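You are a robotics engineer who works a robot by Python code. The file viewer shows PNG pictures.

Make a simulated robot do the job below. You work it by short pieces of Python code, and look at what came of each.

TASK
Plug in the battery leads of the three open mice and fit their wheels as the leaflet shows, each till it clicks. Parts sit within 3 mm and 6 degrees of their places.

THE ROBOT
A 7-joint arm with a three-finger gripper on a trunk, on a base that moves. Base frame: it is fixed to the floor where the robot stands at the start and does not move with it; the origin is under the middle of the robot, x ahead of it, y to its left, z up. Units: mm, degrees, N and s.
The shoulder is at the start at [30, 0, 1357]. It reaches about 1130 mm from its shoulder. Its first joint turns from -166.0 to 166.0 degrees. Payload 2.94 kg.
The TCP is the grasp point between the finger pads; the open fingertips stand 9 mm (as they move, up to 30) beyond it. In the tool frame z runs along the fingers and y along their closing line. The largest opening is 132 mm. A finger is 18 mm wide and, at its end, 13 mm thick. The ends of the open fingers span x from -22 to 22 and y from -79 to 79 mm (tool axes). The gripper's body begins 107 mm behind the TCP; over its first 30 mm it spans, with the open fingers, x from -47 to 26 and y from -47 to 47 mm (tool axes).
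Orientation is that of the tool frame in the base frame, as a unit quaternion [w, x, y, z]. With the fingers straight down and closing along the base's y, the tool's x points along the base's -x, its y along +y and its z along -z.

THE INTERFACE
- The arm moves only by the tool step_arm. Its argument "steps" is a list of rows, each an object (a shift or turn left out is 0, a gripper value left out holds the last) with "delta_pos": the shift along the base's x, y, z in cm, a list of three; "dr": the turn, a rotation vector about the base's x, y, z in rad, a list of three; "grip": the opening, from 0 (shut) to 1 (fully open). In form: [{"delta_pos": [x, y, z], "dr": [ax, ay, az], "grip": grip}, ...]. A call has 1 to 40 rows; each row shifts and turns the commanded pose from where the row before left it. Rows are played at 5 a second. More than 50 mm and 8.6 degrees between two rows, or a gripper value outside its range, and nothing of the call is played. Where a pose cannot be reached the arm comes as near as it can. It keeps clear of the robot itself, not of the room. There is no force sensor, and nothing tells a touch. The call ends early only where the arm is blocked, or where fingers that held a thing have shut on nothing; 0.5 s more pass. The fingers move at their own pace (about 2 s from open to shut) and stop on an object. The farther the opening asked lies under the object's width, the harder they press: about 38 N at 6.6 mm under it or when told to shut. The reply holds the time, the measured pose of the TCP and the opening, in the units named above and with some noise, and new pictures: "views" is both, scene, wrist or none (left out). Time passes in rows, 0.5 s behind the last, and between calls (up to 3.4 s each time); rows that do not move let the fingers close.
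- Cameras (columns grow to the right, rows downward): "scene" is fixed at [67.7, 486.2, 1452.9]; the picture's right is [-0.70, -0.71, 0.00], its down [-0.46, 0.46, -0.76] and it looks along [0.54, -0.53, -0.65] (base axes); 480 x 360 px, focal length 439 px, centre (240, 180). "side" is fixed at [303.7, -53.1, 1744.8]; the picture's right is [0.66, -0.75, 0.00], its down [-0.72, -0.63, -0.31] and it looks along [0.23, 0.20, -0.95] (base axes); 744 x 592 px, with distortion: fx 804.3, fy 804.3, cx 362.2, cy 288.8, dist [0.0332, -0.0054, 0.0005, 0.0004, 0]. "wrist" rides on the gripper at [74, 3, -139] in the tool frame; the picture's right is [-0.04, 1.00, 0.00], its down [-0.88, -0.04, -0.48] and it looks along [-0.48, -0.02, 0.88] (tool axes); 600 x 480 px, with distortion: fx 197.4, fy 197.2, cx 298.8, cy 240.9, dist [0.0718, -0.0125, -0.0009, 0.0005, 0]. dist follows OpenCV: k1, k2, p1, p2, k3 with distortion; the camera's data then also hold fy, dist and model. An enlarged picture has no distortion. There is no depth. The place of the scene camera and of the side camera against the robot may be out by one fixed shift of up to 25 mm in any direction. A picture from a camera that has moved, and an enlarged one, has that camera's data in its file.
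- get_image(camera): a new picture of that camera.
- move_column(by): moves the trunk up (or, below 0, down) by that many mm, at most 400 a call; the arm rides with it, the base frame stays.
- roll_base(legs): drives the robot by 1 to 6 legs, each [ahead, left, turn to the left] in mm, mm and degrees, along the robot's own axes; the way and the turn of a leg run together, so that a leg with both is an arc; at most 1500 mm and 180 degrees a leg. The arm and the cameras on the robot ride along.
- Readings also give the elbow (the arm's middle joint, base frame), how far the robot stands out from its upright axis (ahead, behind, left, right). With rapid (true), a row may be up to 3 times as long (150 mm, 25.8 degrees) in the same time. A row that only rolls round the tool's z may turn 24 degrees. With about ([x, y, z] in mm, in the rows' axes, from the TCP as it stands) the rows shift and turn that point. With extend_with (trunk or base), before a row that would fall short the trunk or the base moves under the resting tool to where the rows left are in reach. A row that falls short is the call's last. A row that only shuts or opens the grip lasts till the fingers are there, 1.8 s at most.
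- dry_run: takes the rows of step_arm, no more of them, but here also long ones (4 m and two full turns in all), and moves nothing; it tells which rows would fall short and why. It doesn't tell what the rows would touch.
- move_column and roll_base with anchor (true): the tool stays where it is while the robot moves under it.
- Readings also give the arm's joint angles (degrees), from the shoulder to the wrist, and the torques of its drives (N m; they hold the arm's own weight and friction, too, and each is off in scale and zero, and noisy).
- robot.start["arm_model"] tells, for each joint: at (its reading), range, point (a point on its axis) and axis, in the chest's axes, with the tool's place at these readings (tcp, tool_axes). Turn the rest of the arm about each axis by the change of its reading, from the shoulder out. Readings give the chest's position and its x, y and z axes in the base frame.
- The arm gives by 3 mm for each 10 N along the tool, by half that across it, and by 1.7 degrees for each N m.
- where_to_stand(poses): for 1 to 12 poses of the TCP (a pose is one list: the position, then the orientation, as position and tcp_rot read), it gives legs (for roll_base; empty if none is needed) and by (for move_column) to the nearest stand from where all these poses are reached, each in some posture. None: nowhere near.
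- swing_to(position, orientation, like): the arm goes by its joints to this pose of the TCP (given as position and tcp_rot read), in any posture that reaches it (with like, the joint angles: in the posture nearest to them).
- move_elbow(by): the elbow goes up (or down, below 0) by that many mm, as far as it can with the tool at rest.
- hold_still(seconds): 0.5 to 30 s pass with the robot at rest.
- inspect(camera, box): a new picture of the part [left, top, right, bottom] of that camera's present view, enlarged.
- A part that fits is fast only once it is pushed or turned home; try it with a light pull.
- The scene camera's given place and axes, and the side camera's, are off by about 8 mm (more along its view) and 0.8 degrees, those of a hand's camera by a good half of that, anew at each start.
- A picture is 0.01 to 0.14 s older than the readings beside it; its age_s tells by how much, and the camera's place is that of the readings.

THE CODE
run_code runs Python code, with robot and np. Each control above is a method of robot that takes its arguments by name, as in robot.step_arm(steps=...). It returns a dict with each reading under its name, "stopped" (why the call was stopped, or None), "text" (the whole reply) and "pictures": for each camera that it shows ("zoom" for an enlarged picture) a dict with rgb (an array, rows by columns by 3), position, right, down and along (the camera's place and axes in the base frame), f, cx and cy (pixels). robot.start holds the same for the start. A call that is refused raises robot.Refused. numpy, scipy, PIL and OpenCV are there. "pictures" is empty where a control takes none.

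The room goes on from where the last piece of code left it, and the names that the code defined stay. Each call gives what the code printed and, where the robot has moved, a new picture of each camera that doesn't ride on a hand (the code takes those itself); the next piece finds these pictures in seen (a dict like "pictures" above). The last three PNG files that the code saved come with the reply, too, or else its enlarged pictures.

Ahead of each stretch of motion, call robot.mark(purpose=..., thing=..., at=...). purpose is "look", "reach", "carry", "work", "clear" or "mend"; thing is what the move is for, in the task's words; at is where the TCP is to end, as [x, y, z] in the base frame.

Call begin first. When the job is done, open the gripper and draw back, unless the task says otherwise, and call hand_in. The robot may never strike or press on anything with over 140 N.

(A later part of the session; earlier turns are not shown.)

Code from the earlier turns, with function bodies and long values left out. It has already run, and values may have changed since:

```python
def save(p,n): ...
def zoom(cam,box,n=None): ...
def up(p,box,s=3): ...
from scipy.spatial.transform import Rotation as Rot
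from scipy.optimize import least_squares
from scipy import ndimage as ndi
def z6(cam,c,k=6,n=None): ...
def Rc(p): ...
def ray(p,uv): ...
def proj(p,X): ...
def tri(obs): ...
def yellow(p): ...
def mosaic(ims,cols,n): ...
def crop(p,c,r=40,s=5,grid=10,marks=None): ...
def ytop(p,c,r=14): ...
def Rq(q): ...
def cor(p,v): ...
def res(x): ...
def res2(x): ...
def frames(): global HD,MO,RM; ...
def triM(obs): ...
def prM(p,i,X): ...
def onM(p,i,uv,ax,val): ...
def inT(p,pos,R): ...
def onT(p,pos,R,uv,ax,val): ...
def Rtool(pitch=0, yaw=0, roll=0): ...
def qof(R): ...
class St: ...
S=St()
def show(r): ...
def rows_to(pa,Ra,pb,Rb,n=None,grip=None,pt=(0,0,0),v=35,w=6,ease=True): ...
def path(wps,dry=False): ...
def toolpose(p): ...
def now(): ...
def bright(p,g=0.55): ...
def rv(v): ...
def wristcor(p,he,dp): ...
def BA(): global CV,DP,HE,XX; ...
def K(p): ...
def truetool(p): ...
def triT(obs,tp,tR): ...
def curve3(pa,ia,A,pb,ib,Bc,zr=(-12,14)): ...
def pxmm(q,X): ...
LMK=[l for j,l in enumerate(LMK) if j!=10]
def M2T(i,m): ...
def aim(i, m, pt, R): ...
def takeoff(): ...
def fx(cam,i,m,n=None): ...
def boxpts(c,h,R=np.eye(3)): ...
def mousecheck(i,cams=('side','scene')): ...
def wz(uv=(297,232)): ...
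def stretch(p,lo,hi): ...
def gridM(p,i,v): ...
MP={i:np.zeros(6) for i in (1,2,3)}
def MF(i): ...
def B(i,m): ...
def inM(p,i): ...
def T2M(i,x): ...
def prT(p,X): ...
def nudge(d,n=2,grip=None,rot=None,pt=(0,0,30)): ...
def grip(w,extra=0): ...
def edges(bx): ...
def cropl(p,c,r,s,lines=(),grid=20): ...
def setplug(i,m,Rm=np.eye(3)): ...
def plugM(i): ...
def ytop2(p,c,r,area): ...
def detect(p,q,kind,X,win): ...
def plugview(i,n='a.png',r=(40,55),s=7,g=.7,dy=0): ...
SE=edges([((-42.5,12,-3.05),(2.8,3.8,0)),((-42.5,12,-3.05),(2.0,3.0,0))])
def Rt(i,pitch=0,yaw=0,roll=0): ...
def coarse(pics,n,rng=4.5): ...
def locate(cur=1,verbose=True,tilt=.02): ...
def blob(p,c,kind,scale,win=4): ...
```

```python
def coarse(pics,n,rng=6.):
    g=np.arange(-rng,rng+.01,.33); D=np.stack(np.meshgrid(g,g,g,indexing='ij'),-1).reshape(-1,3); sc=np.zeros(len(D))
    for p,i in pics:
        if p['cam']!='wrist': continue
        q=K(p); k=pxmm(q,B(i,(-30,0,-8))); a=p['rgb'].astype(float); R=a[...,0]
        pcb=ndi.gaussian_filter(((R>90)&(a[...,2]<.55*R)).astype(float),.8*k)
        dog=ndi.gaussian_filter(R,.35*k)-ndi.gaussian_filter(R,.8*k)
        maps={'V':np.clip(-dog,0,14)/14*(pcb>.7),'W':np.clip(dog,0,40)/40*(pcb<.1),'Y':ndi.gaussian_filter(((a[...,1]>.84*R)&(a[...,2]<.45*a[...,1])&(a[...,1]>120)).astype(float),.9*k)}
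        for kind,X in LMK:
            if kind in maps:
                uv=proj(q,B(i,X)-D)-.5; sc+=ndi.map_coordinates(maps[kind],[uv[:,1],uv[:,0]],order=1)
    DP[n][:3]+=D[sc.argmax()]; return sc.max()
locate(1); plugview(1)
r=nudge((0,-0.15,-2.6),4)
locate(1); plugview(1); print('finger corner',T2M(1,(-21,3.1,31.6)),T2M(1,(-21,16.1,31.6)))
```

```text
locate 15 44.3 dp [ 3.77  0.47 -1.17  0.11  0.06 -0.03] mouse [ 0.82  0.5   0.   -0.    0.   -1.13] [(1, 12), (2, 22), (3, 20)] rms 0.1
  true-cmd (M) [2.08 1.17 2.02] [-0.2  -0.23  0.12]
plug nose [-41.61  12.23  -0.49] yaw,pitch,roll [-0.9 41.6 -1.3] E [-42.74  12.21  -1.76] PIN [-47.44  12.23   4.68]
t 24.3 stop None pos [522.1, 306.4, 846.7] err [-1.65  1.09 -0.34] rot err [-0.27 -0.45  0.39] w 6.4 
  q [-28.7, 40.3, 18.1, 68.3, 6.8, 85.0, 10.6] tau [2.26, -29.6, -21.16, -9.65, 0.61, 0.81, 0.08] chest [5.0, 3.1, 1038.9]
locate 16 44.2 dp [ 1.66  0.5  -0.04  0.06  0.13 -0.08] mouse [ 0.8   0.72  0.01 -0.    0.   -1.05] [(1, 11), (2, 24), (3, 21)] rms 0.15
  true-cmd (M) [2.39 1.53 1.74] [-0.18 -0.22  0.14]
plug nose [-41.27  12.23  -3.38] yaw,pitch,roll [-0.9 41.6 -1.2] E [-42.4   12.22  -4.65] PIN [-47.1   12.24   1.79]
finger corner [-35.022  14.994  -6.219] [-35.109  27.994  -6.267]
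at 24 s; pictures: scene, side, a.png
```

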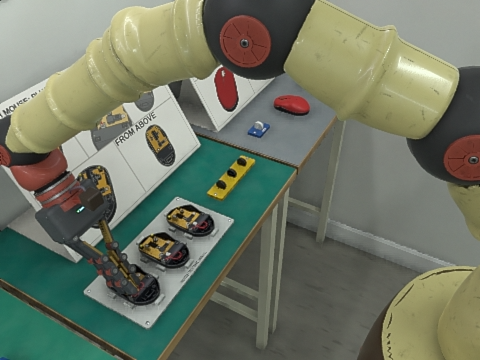

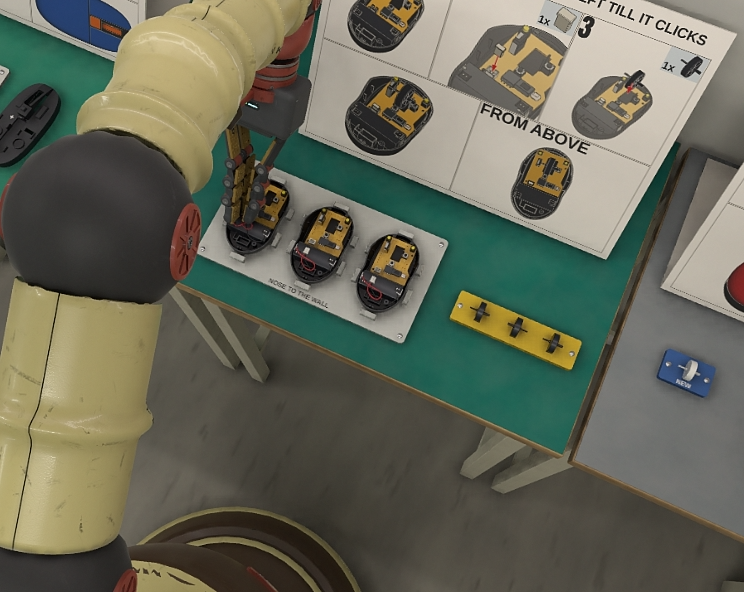

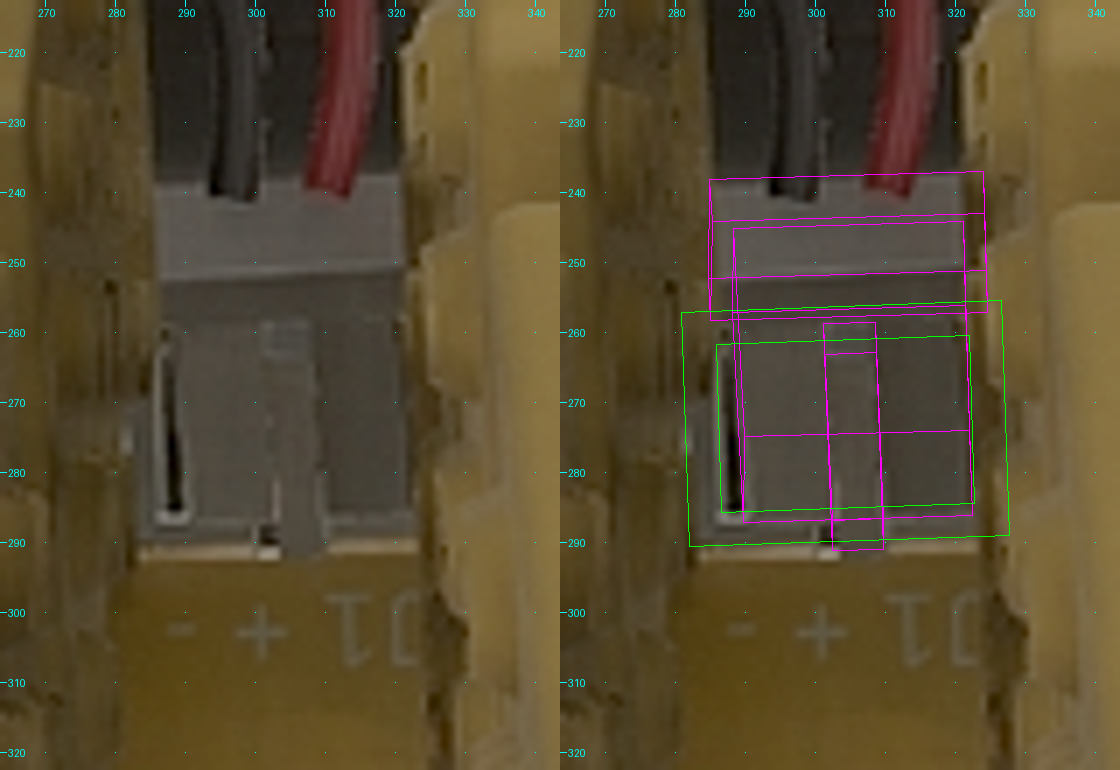

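```python
robot.mark(purpose='work',thing='battery lead plug of the left mouse',at=(S.pos+RM@[5,0,0]).tolist())
r=nudge((2.2,-0.2,-0.2),4)
locate(1); plugview(1,g=.6); print('finger corner',T2M(1,(-21,3.1,31.6)),T2M(1,(-21,16.1,31.6)))
```

```text
t 25.2 stop None pos [522.4, 305.5, 847.4] err [-3.51 -0.23  0.56] rot err [-0.29  0.03  0.14] w 6.4 
  q [-28.7, 40.6, 17.9, 67.9, 6.8, 85.4, 10.7] tau [1.11, -29.43, -22.09, -10.81, 0.68, -0.17, 0.19] chest [4.6, 2.8, 1039.0]
locate 17 43.7 dp [ 2.64  0.8   0.15  0.03 -0.01 -0.02] mouse [ 0.83  0.73  0.   -0.    0.   -1.08] [(1, 9), (2, 22), (3, 20)] rms 0.11
  true-cmd (M) [0.87 2.05 2.23] [-0.24 -0.07  0.14]
plug nose [-40.66  12.54  -3.11] yaw,pitch,roll [-1.  41.7 -1.3] E [-41.8   12.52  -4.38] PIN [-46.48  12.55   2.07]
finger corner [-34.421  15.301  -5.968] [-34.518  28.3    -6.03 ]
at 25 s; pictures: scene, side, a.png
```

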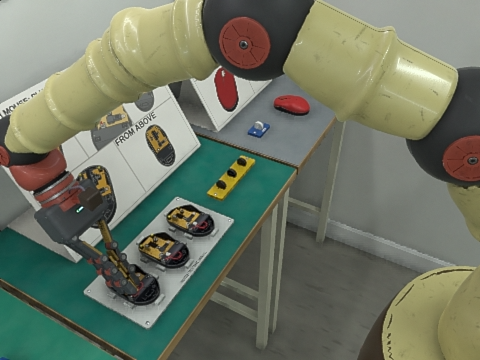

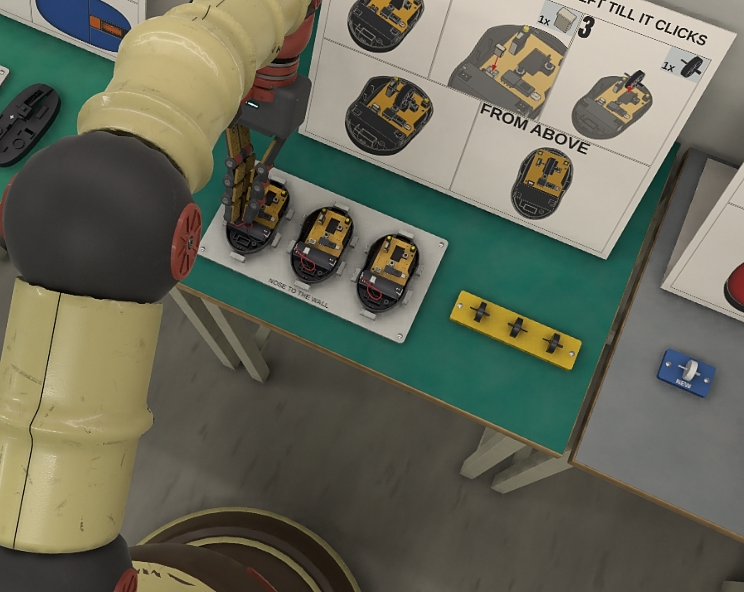

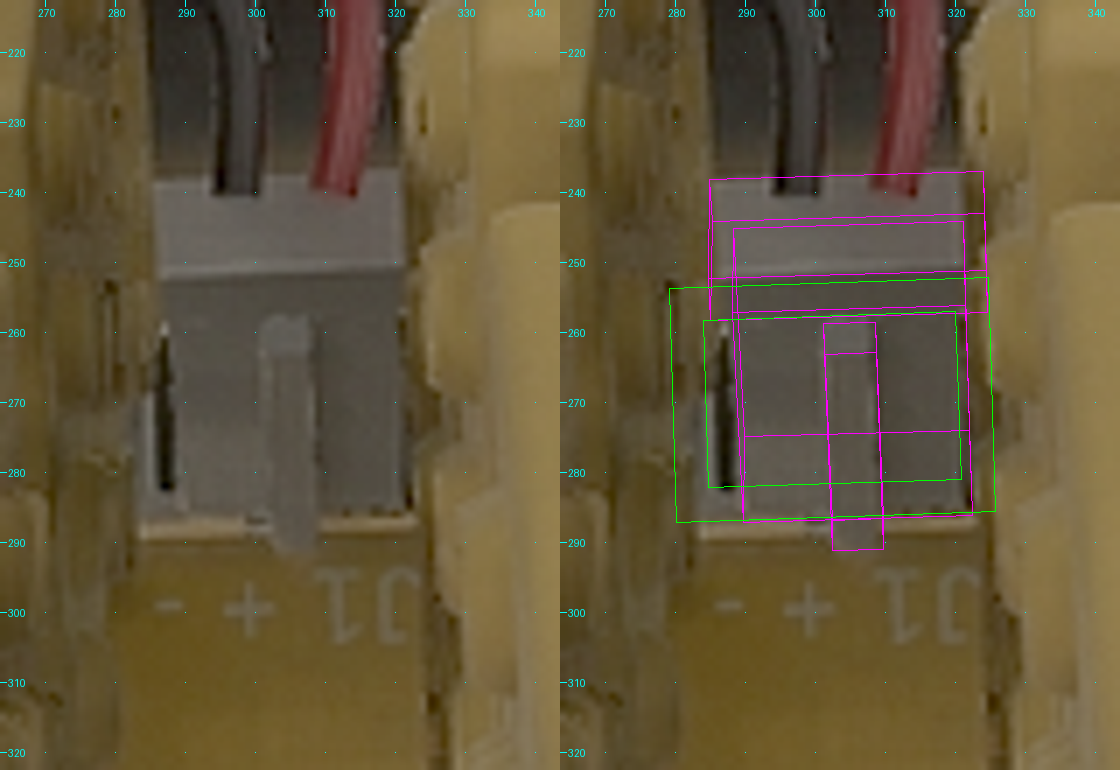

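```python
r=nudge((2.0,-0.7,-0.4),4)
locate(1); plugview(1,g=.6); print('finger corner',T2M(1,(-21,3.1,31.6)),T2M(1,(-21,16.1,31.6)))
```

```text
t 26.2 stop None pos [525.4, 307.5, 848.6] err [-2.63  1.88  2.16] rot err [-0.1  -0.31  0.21] w 6.4 
  q [-28.6, 41.1, 17.7, 67.3, 6.8, 85.7, 10.6] tau [2.62, -28.78, -20.7, -9.81, 0.21, 0.03, 0.04] chest [4.6, 2.9, 1039.0]
locate 18 43.8 dp [ 3.19  1.87 -0.74 -0.07  0.04 -0.07] mouse [ 0.84  0.69  0.   -0.    0.   -1.36] [(1, 7), (2, 24), (3, 20)] rms 0.12
  true-cmd (M) [2.14 2.6  3.  ] [-0.2  -0.1   0.14]
plug nose [-37.45  12.52  -2.74] yaw,pitch,roll [-0.7 41.7 -1.3] E [-38.58  12.5   -4.01] PIN [-43.27  12.5    2.44]
finger corner [-31.219  15.315  -5.589] [-31.378  28.314  -5.642]
at 26 s; pictures: scene, side, a.png
```

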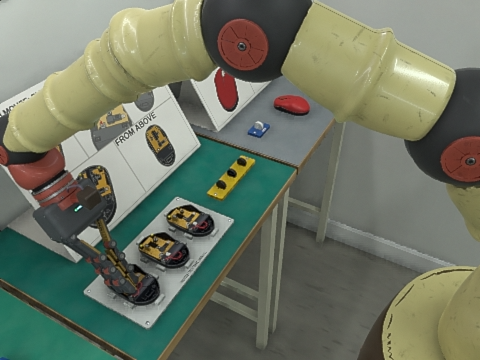

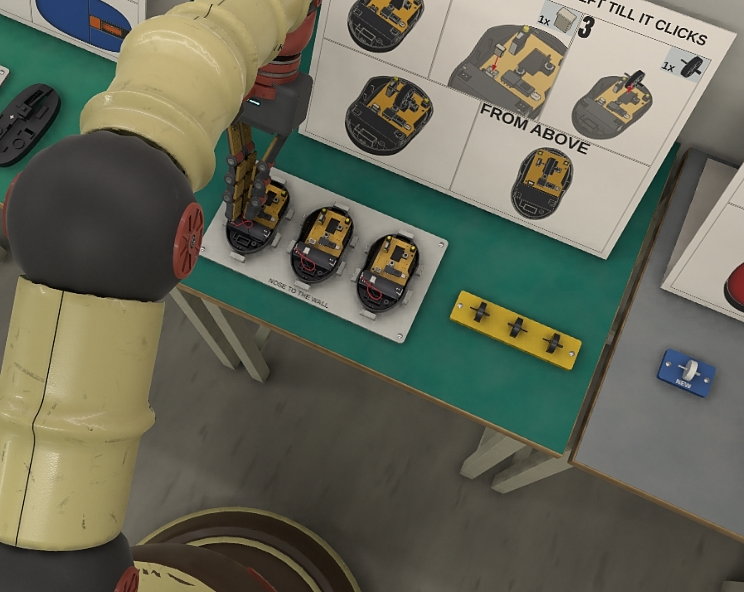

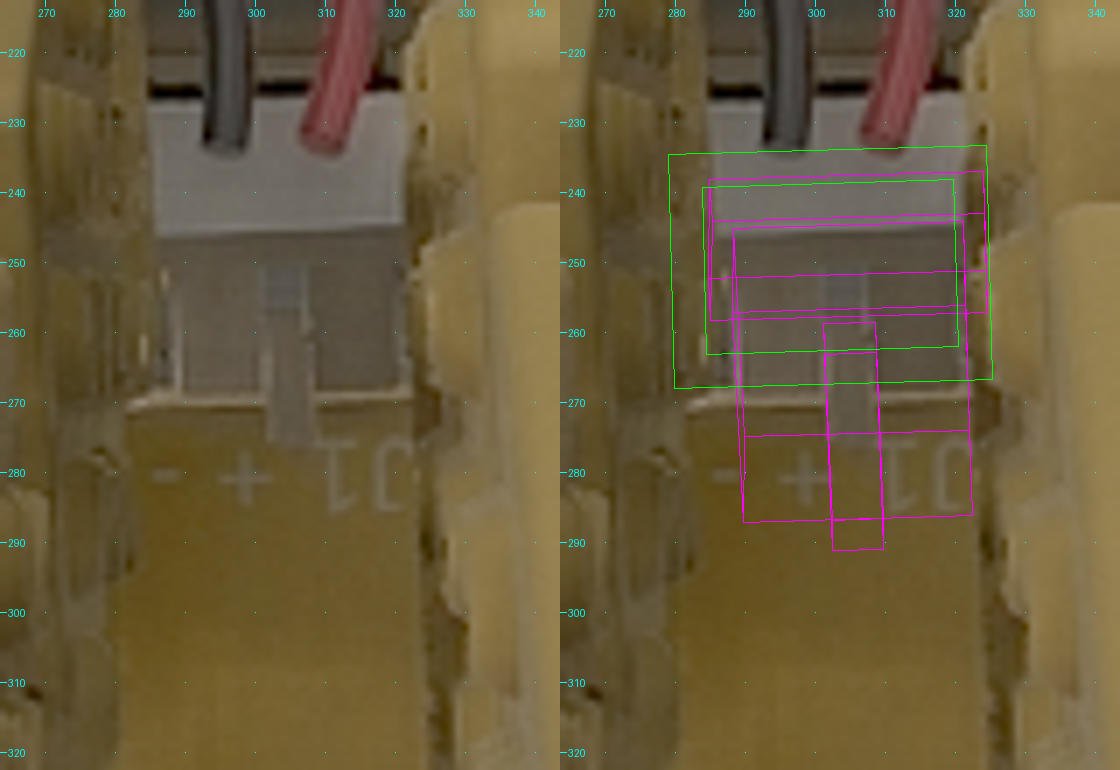

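```python
def fitplug(i,rows,xc=None,mode='rim',z=None):
    # rows: image rows (at column 304) of back-bottom edge, back-top edge, rib top rear, nose top edge, rib tip
    P=np.array([(-7.3,0,-2.0),(-7.3,0,2.0),(-5.7,0,2.9),(0,0,1.7),(0.1,0,2.95)]); R0_=S.pR.copy(); p0_=S.pp.copy()
    def st(x): S.pR=R0_@rv([0,x[3],0]); S.pp=p0_+x[:3]
    def res(x):
        st(x); uv=prT(S.tip,P@S.pR.T+S.pp); r=[(uv[k,1]-v)/.5 for k,v in enumerate(rows) if v is not None]
        r.append((uv[2,0]-xc)/.3 if xc else x[1]*10); m,R=plugM(i)
        if mode=='rim': r.append((np.array([-40.5,12,-3.05])-m)@R[:,0]/.05)
        elif mode=='in': r.append((((np.array([-44.5,12,-3.05])-m)@R[:,2])+1.7)/.05)
        elif mode=='z': r.append((m[2]-z)/.05)
        return r
    s=least_squares(res,np.zeros(4)); st(s.x); m,R=plugM(i)
    print('fit res',s.fun.round(1),'| top back corner tool',(S.pp+S.pR@[-7.3,0,2]).round(2),'M',(m+R@[-7.3,0,2]).round(2),'nose top edge',(m+R@[0,0,1.7]).round(2))
fitplug(1,(226.5,245.3,257,269.5,276),304.5); plugview(1,'b.png',g=.6)
r=nudge((1.2,-0.4,-0.5),3)
locate(1); plugview(1,g=.6,dy=-15)
```

```text
fit res [-1.2  1.8 -1.2  0.2  0.5 -0.  -0. ] | top back corner tool [-6.28  0.46 29.45] M [-42.4   12.58   4.2 ] nose top edge [-39.24  12.48  -2.39]
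plug nose [-40.74  12.47  -3.19] yaw,pitch,roll [-1.6 62.  -2. ] E [-42.25  12.45  -3.98] PIN [-43.27  12.5    2.44]
t 27.0 stop None pos [527.2, 308.0, 848.2] err [-2.09  2.43  2.26] rot err [-0.12 -0.21  0.21] w 6.4 
  q [-28.5, 41.3, 17.6, 67.1, 6.8, 85.9, 10.4] tau [3.51, -27.45, -20.49, -9.88, -0.21, -0.17, 0.12] chest [4.4, 3.8, 1038.4]
locate 19 43.3 dp [ 2.59  0.54 -0.36  0.04  0.01 -0.14] mouse [ 0.84  0.57  0.   -0.    0.   -1.41] [(1, 9), (2, 24), (3, 20)] rms 0.13
  true-cmd (M) [2.06 2.41 3.4 ] [-0.11 -0.1   0.12]
plug nose [-39.63  12.04  -3.29] yaw,pitch,roll [-1.4 62.  -1.8] E [-41.14  12.02  -4.09] PIN [-42.16  12.06   2.34]
at 27 s; pictures: scene, side, b.png, a.png
```

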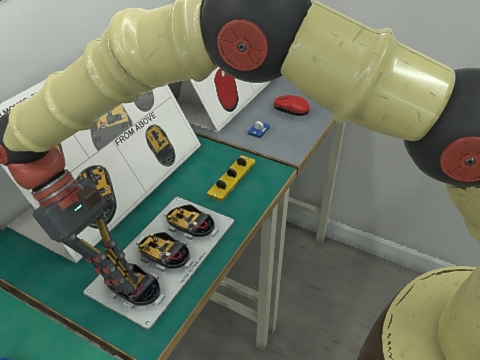

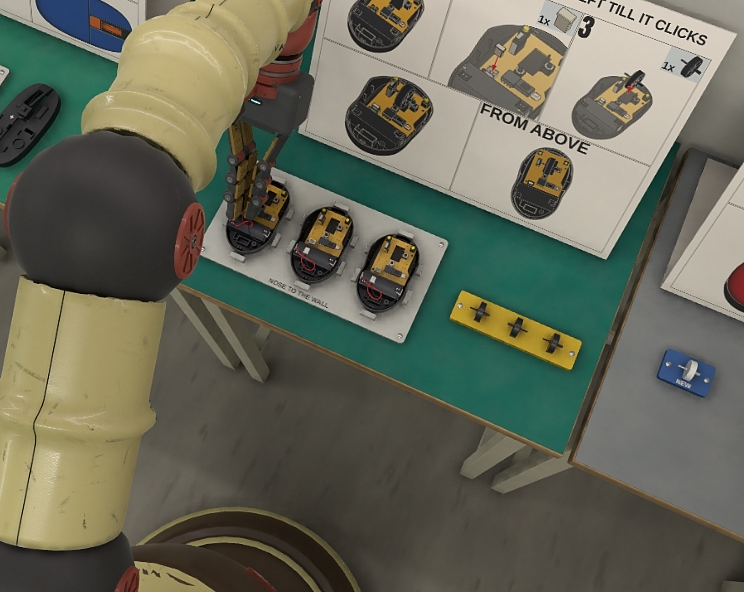

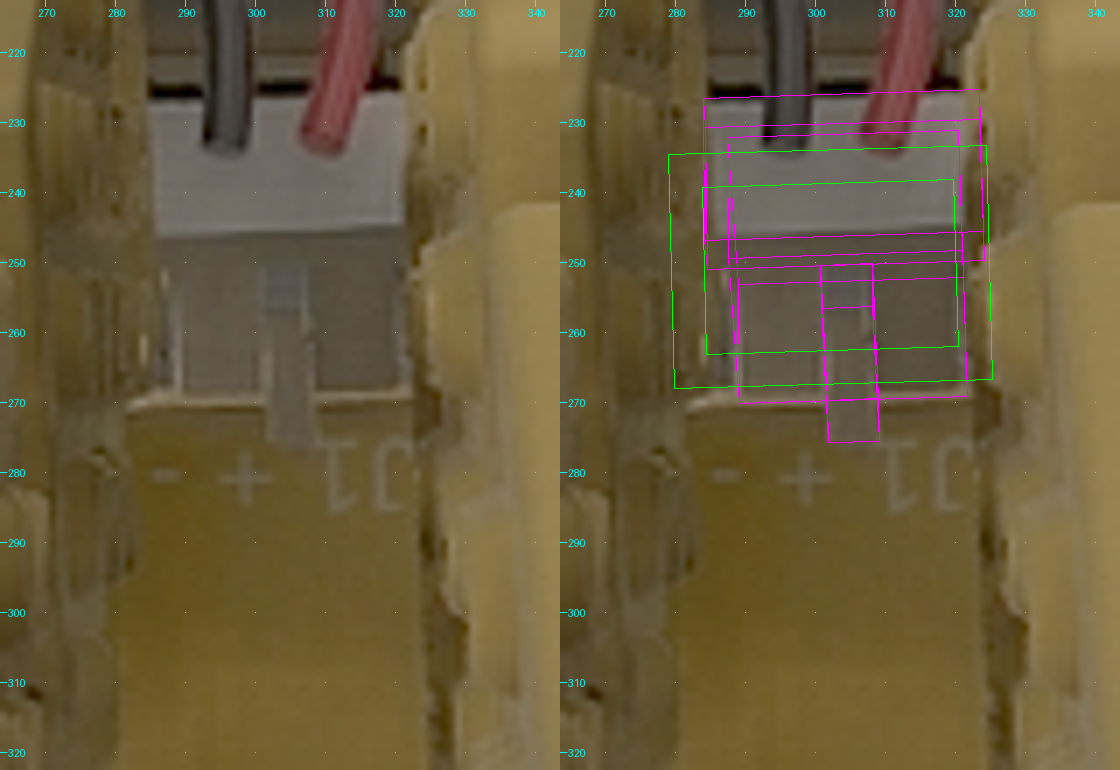

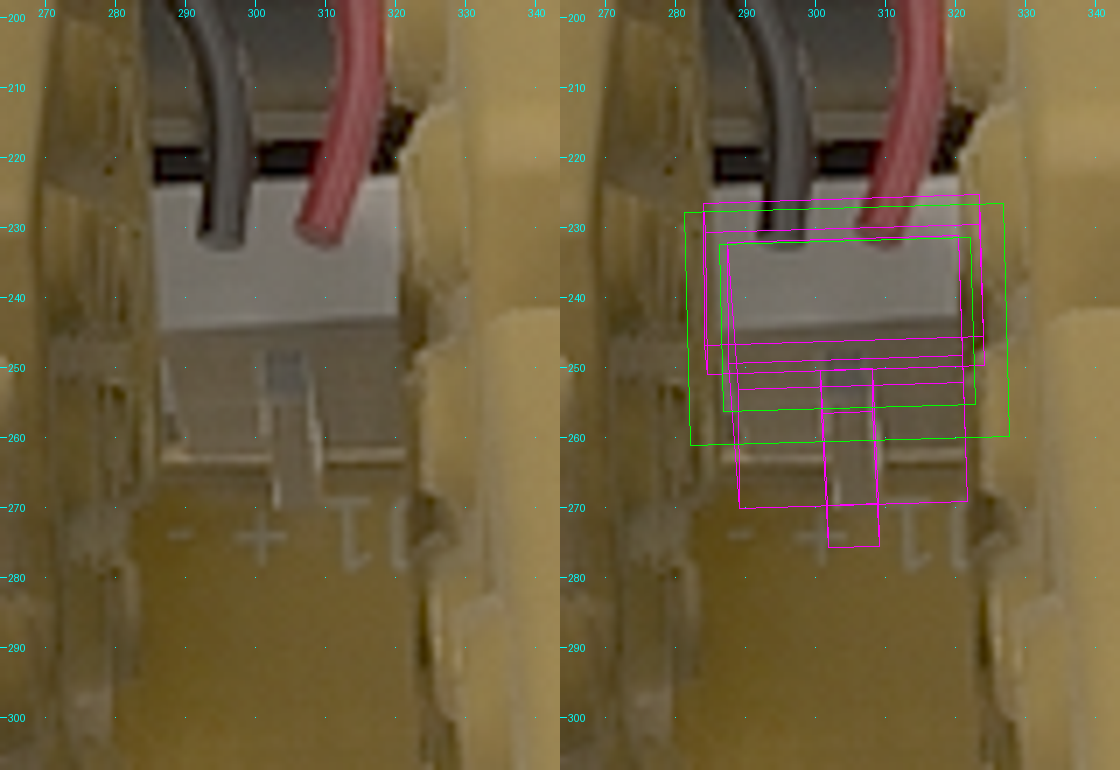

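```python
fitplug(1,(223.3,243.5,254,262.5,270),304.3); plugview(1,'b.png',g=.6)
r=nudge((-1.6,0.25,0.6),3)
locate(1); plugview(1,g=.6,dy=-15)
import os
for f in ('b.png','c.png'):
    if os.path.exists(f): os.remove(f)
```

```text
fit res [-1.9  1.6 -0.4  0.8 -0.2 -0.  -0. ] | top back corner tool [-5.91  0.45 29.39] M [-41.56  12.12   4.35] nose top edge [-39.26  12.03  -2.58]
plug nose [-40.85  12.02  -3.18] yaw,pitch,roll [-2.  69.3 -2.4] E [-42.44  12.    -3.79] PIN [-42.16  12.06   2.34]
t 28.1 stop None pos [524.7, 307.3, 848.0] err [-2.99  1.94  1.46] rot err [-0.12 -0.21  0.21] w 6.4 
  q [-28.6, 41.0, 17.8, 67.5, 6.8, 85.6, 10.5] tau [1.38, -30.75, -21.84, -9.61, 0.67, 0.97, 0.09] chest [6.6, 4.1, 1039.5]
locate 20 43.5 dp [ 2.92  1.09  1.3   0.07  0.03 -0.06] mouse [ 0.47  0.55  0.   -0.    0.   -1.29] [(1, 8), (2, 23), (3, 20)] rms 0.11
  true-cmd (M) [2.11 1.87 1.68] [-0.16 -0.06  0.12]
plug nose [-42.    11.72  -4.31] yaw,pitch,roll [-2.3 69.3 -2.6] E [-43.59  11.7   -4.91] PIN [-43.3   11.77   1.22]
at 28 s; pictures: scene, side, a.png
```

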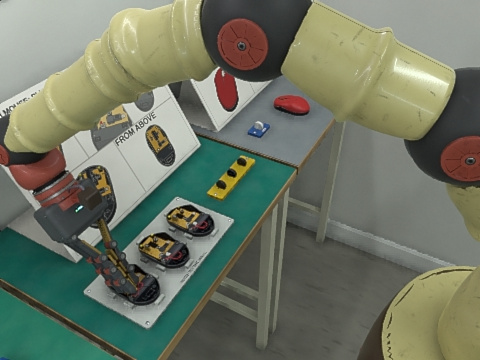

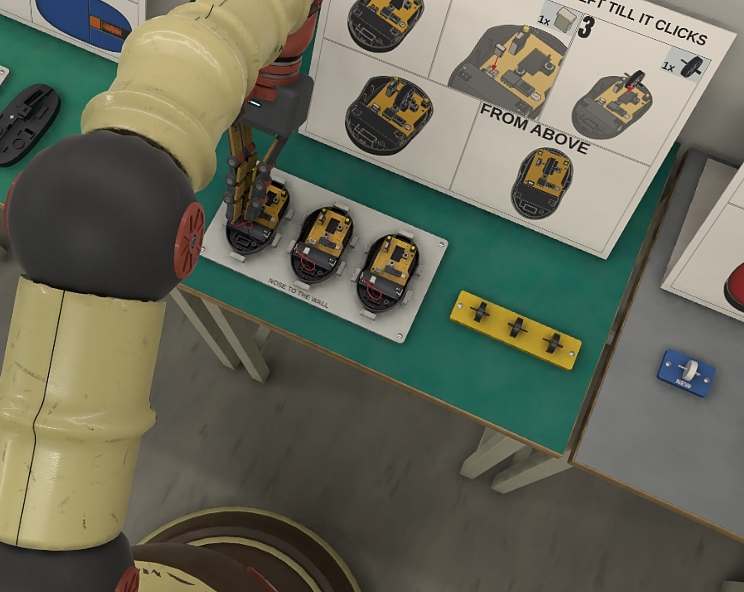

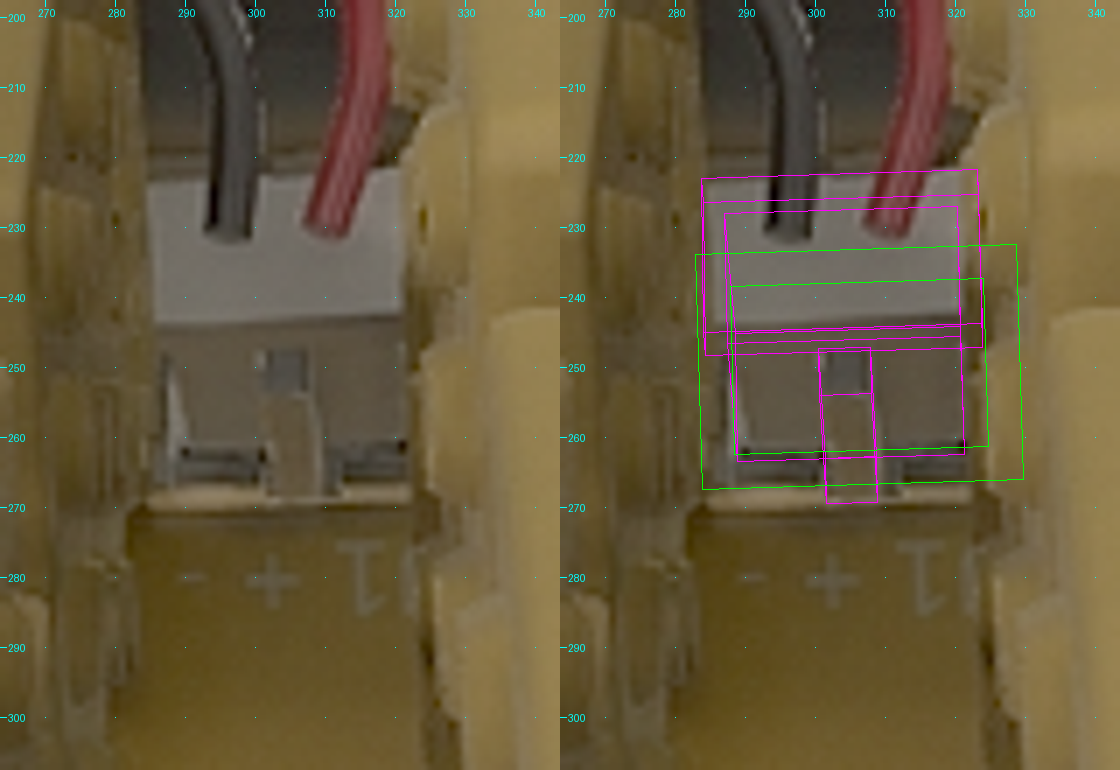

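```python
CPT=np.array([-5.8,.45,29.4])
r=nudge((1.7,0.2,-2.0),4,rot=(0,-3,0),pt=CPT)
locate(1); plugview(1,g=.6,dy=-15); print('finger corner',T2M(1,(-21,3.1,31.6)),'C',T2M(1,CPT))
```

```text
t 29.1 stop None pos [525.3, 306.2, 847.9] err [-2.55  0.58  2.81] rot err [-0.1  -0.18  0.21] w 6.4 
  q [-28.7, 38.6, 18.8, 69.6, 6.5, 81.9, 10.5] tau [1.42, -28.86, -21.04, -9.81, 0.35, 0.3, 0.16] chest [6.1, 3.8, 1039.6]
locate 21 43.8 dp [ 3.68  0.24  0.93 -0.04 -0.01  0.03] mouse [ 0.91  0.37  0.   -0.    0.   -1.32] [(1, 9), (2, 22), (3, 20)] rms 0.11
  true-cmd (M) [1.07 1.68 2.61] [0.   0.05 0.07]
plug nose [-41.42  11.94  -5.34] yaw,pitch,roll [-1.5 66.5 -1.7] E [-42.97  11.93  -6.02] PIN [-42.99  11.97   0.11]
finger corner [-30.557  14.799  -7.298] C [-42.601  12.022   2.195]
at 29 s; pictures: scene, side, a.png
```

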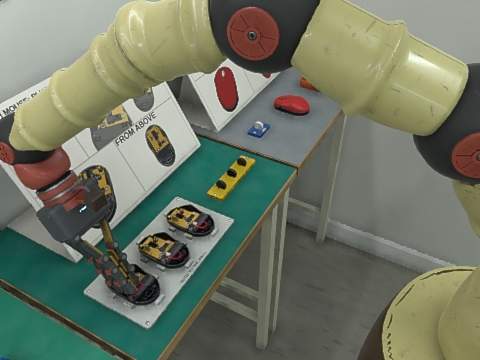

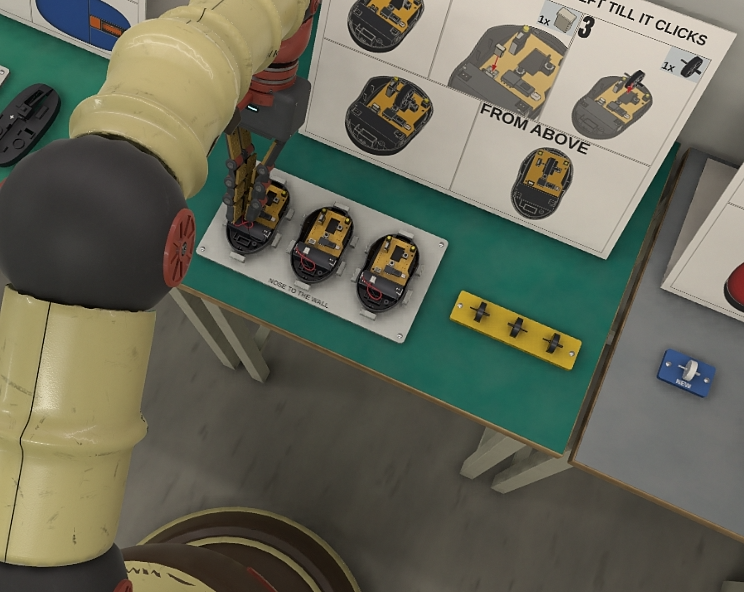

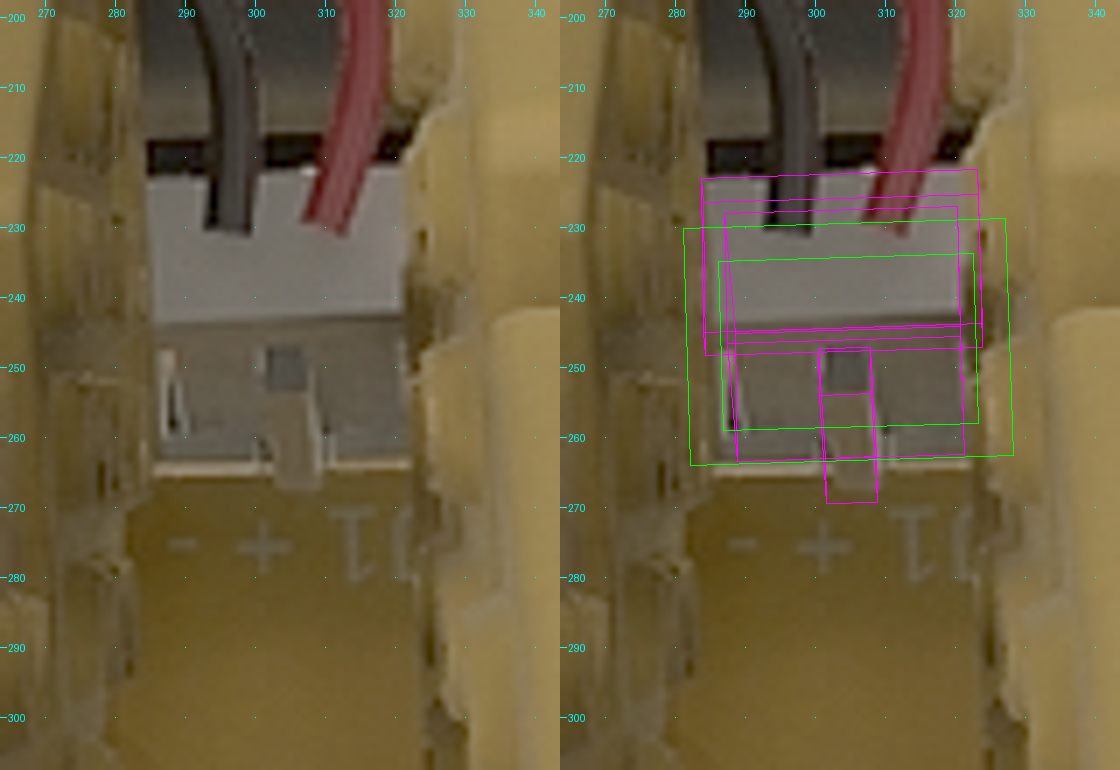

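```python
r=nudge((2.2,0.1,-1.3),4,rot=(0,-3,0),pt=CPT)
locate(1); plugview(1,g=.6,dy=-20); print('finger corner',T2M(1,(-21,3.1,31.6)),'C',T2M(1,CPT))
```

```text
t 30.1 stop None pos [526.2, 307.1, 845.7] err [-2.3   1.19  1.45] rot err [-0.15  0.17  0.08] w 6.4 
  q [-28.9, 36.6, 19.6, 71.4, 6.2, 78.5, 10.7] tau [1.53, -26.8, -21.14, -10.21, 0.28, 0.24, 0.11] chest [5.1, 3.3, 1038.2]
locate 22 37.5 dp [ 2.94  1.18  1.28  0.01 -0.01  0.04] mouse [ 0.82  0.44  0.   -0.    0.   -1.94] [(1, 7), (2, 19), (3, 18)] rms 0.11
  true-cmd (M) [1.05 1.86 2.85] [-0.1   0.2   0.06]
plug nose [-38.92  12.22  -6.34] yaw,pitch,roll [-0.8 63.6 -1.6] E [-40.44  12.19  -7.1 ] PIN [-40.77  12.24  -0.98]
finger corner [-28.01   15.2    -7.763] C [-40.482  12.295   1.122]
at 30 s; pictures: scene, side, a.png
```

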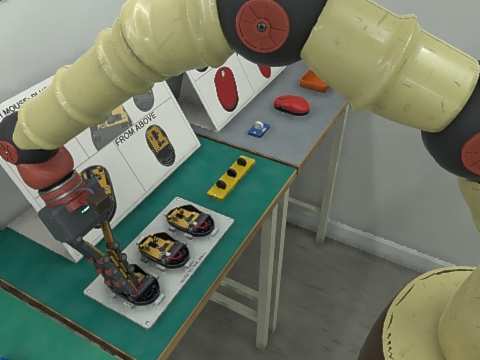

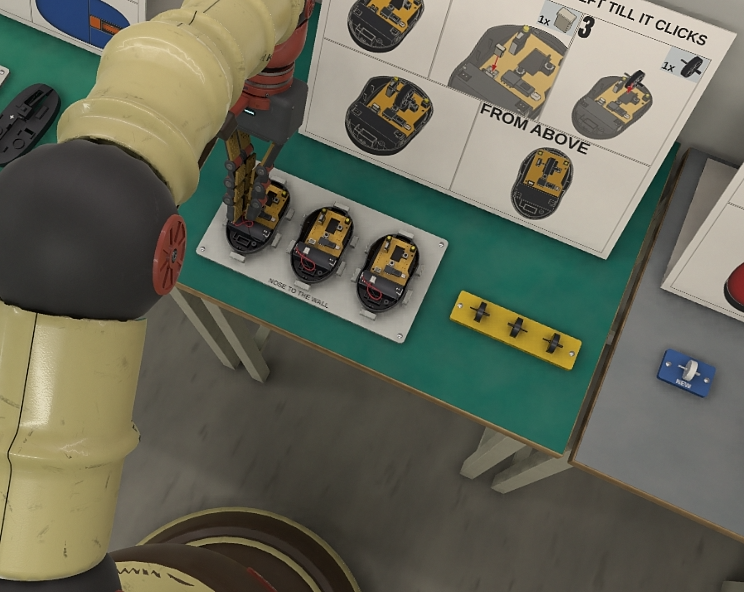

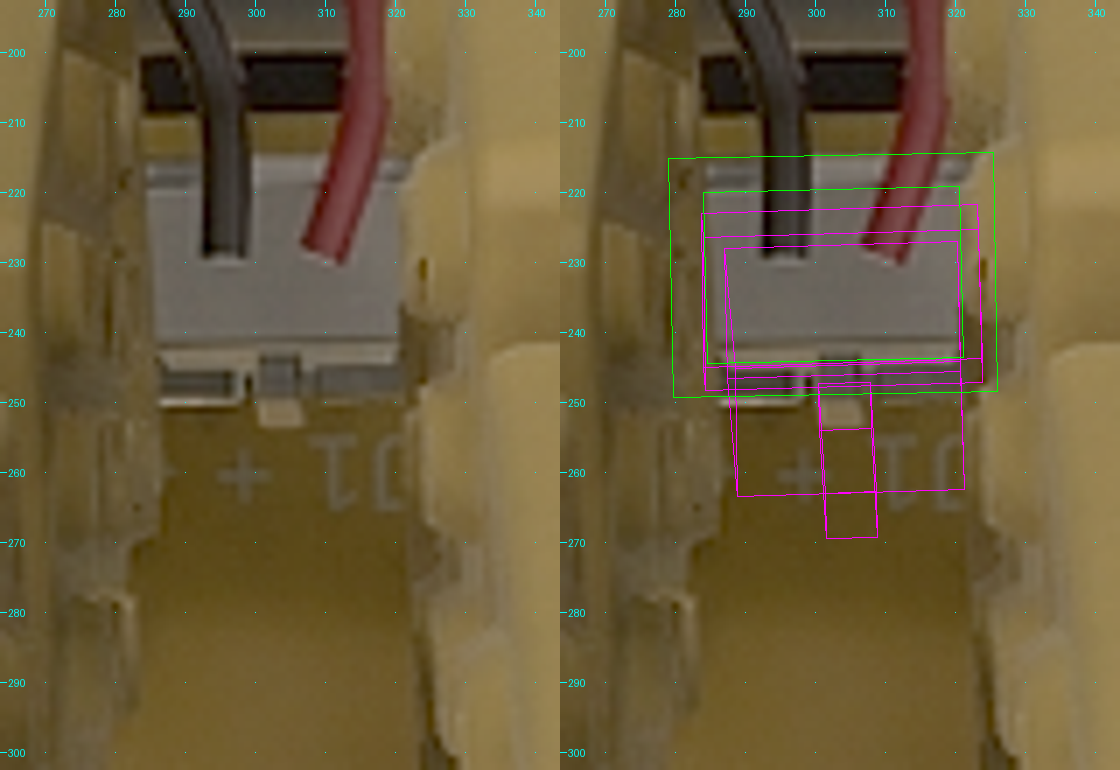

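```python
SEAT=edges([((-42.5,12,-.45),(1.9,3.2,.6))])
def sockview(i,n='b.png'):
    ims=[]
    for ov in (0,1):
        for p,r,s in ((S.sd,40,7),(S.sc,28,10)):
            ims.append(cropl(bright(p,.6),prM(p,i,(-42.5,12,-2))[0],r,s,[(prM(p,i,SE.reshape(-1,3)),(0,255,0)),(prM(p,i,SEAT.reshape(-1,3)),(255,0,255))] if ov else [],10))
    mosaic(ims,2,n)
sockview(1)
p=z6('side',(376,108)); a=crop(p,(372,296),(45,45),7)
p=z6('side',(602,101)); b=crop(p,(372,296),(45,45),7)
p=z6('scene',(88,199)); c=crop(p,(240,180),(35,35),9)
p=z6('side',(500,62)); d=crop(p,(360,296),(105,105),3)
mosaic([a,b,c,d],2,'a.png')
```

```text
at 30 s; pictures: b.png, a.png
```

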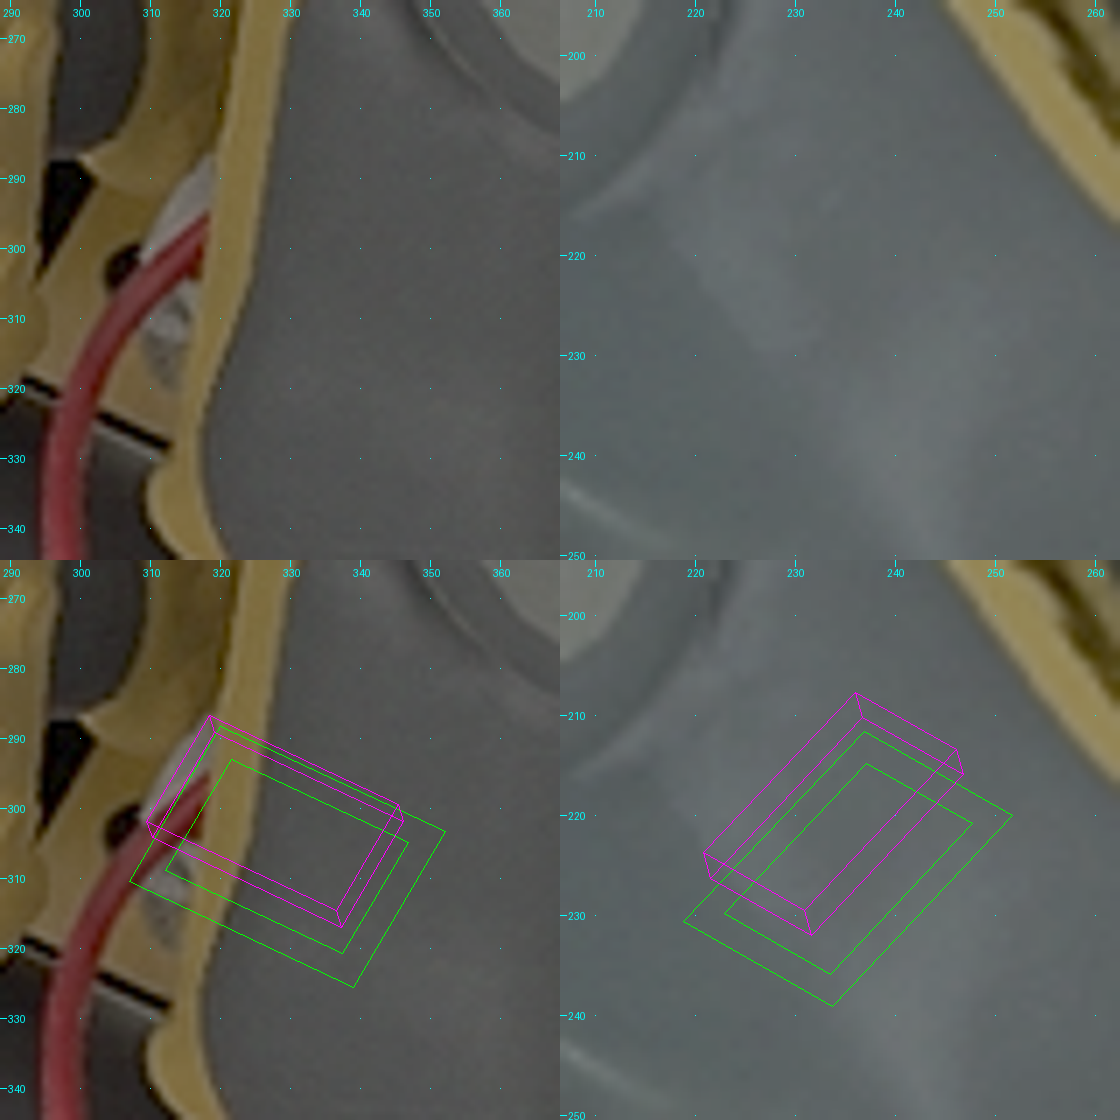

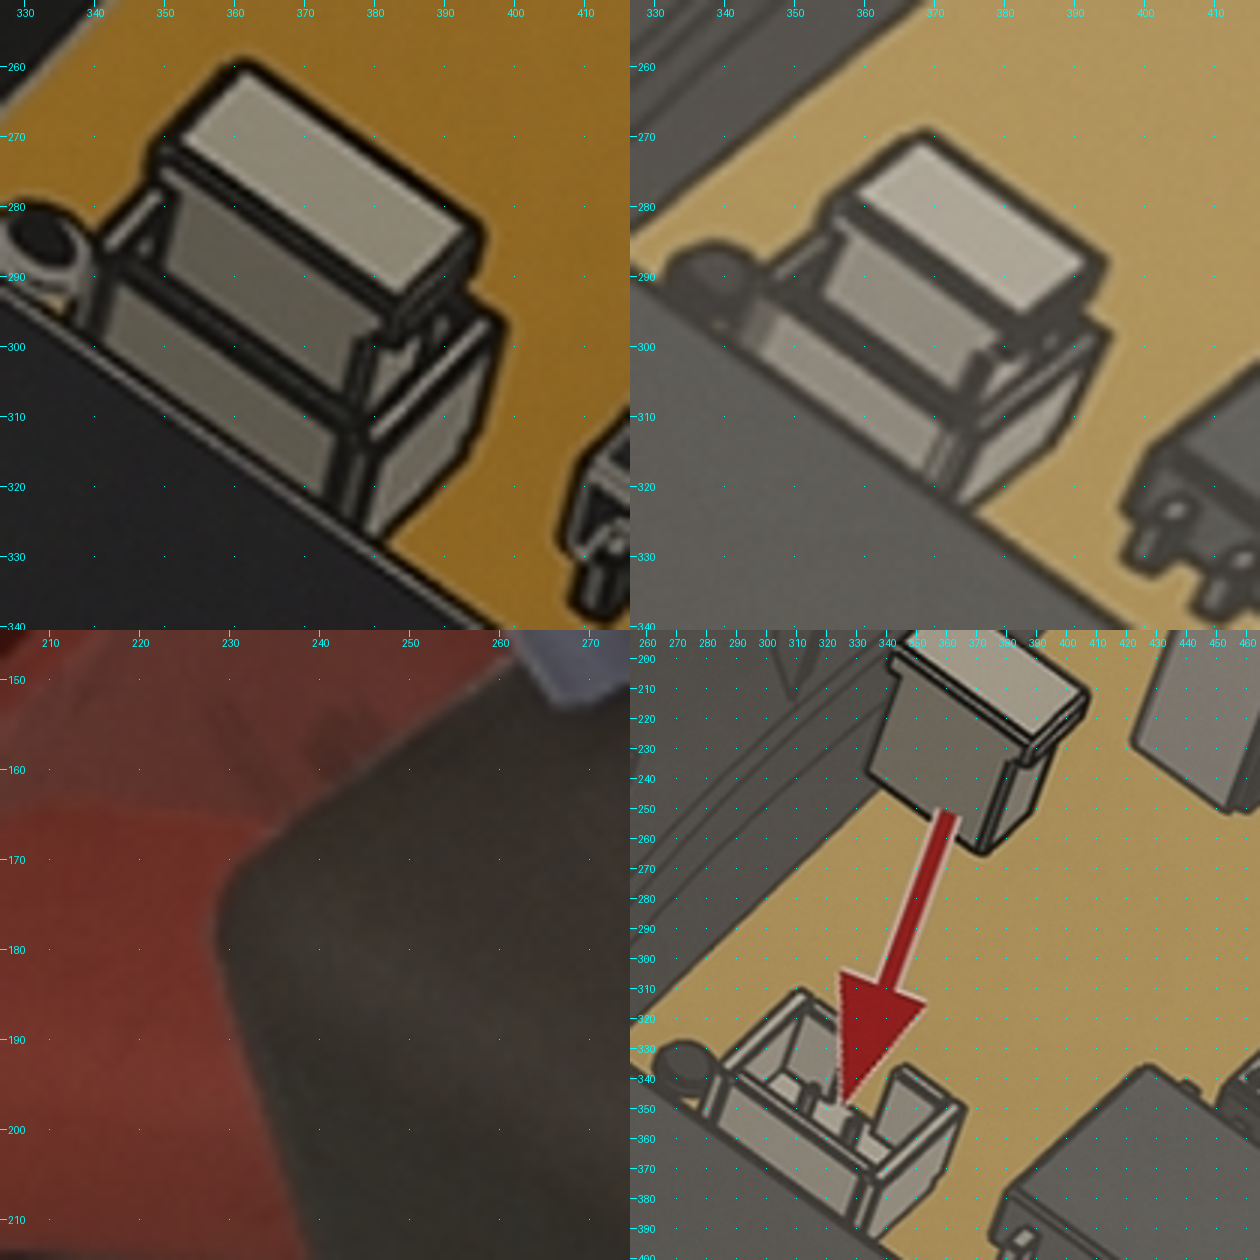

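```python
SEAT=edges([((-42.5,12,-.15),(1.9,3.2,.6))])
R=RM@rv((0,-3,0))@RM.T@S.R
r=path([dict(n=2,grip=1.4),dict(p=S.pos+S.R@CPT+RM@[-0.2,0,-2.4]-R@CPT,R=R,pt=CPT,n=5)])
locate(1); plugview(1,g=.6,dy=-20); print('finger corner',T2M(1,(-21,3.1,31.6)),'C',T2M(1,CPT)); sockview(1)
```

```text
t 32.2 stop None pos [525.2, 307.3, 845.9] err [-1.64  1.87  3.66] rot err [0.01 0.21 0.17] w 6.2 
  q [-29.1, 34.2, 20.6, 73.6, 5.8, 74.8, 10.8] tau [1.52, -25.74, -20.45, -9.79, 0.23, -0.27, 0.18] chest [4.9, 3.4, 1038.2]
locate 23 29.9 dp [ 2.01  1.04  0.67 -0.03  0.12  0.04] mouse [ 0.83  0.34  0.   -0.    0.   -2.27] [(1, 7), (2, 11), (3, 16)] rms 0.09
  true-cmd (M) [1.13 1.56 4.51] [0.03 0.33 0.18]
plug nose [-38.74  12.08  -7.01] yaw,pitch,roll [ 0.1 60.7 -1. ] E [-40.23  12.05  -7.84] PIN [-40.85  12.06  -1.74]
finger corner [-27.797  15.152  -7.865] C [-40.674  12.114   0.372]
at 32 s; pictures: scene, side, a.png, b.png
```

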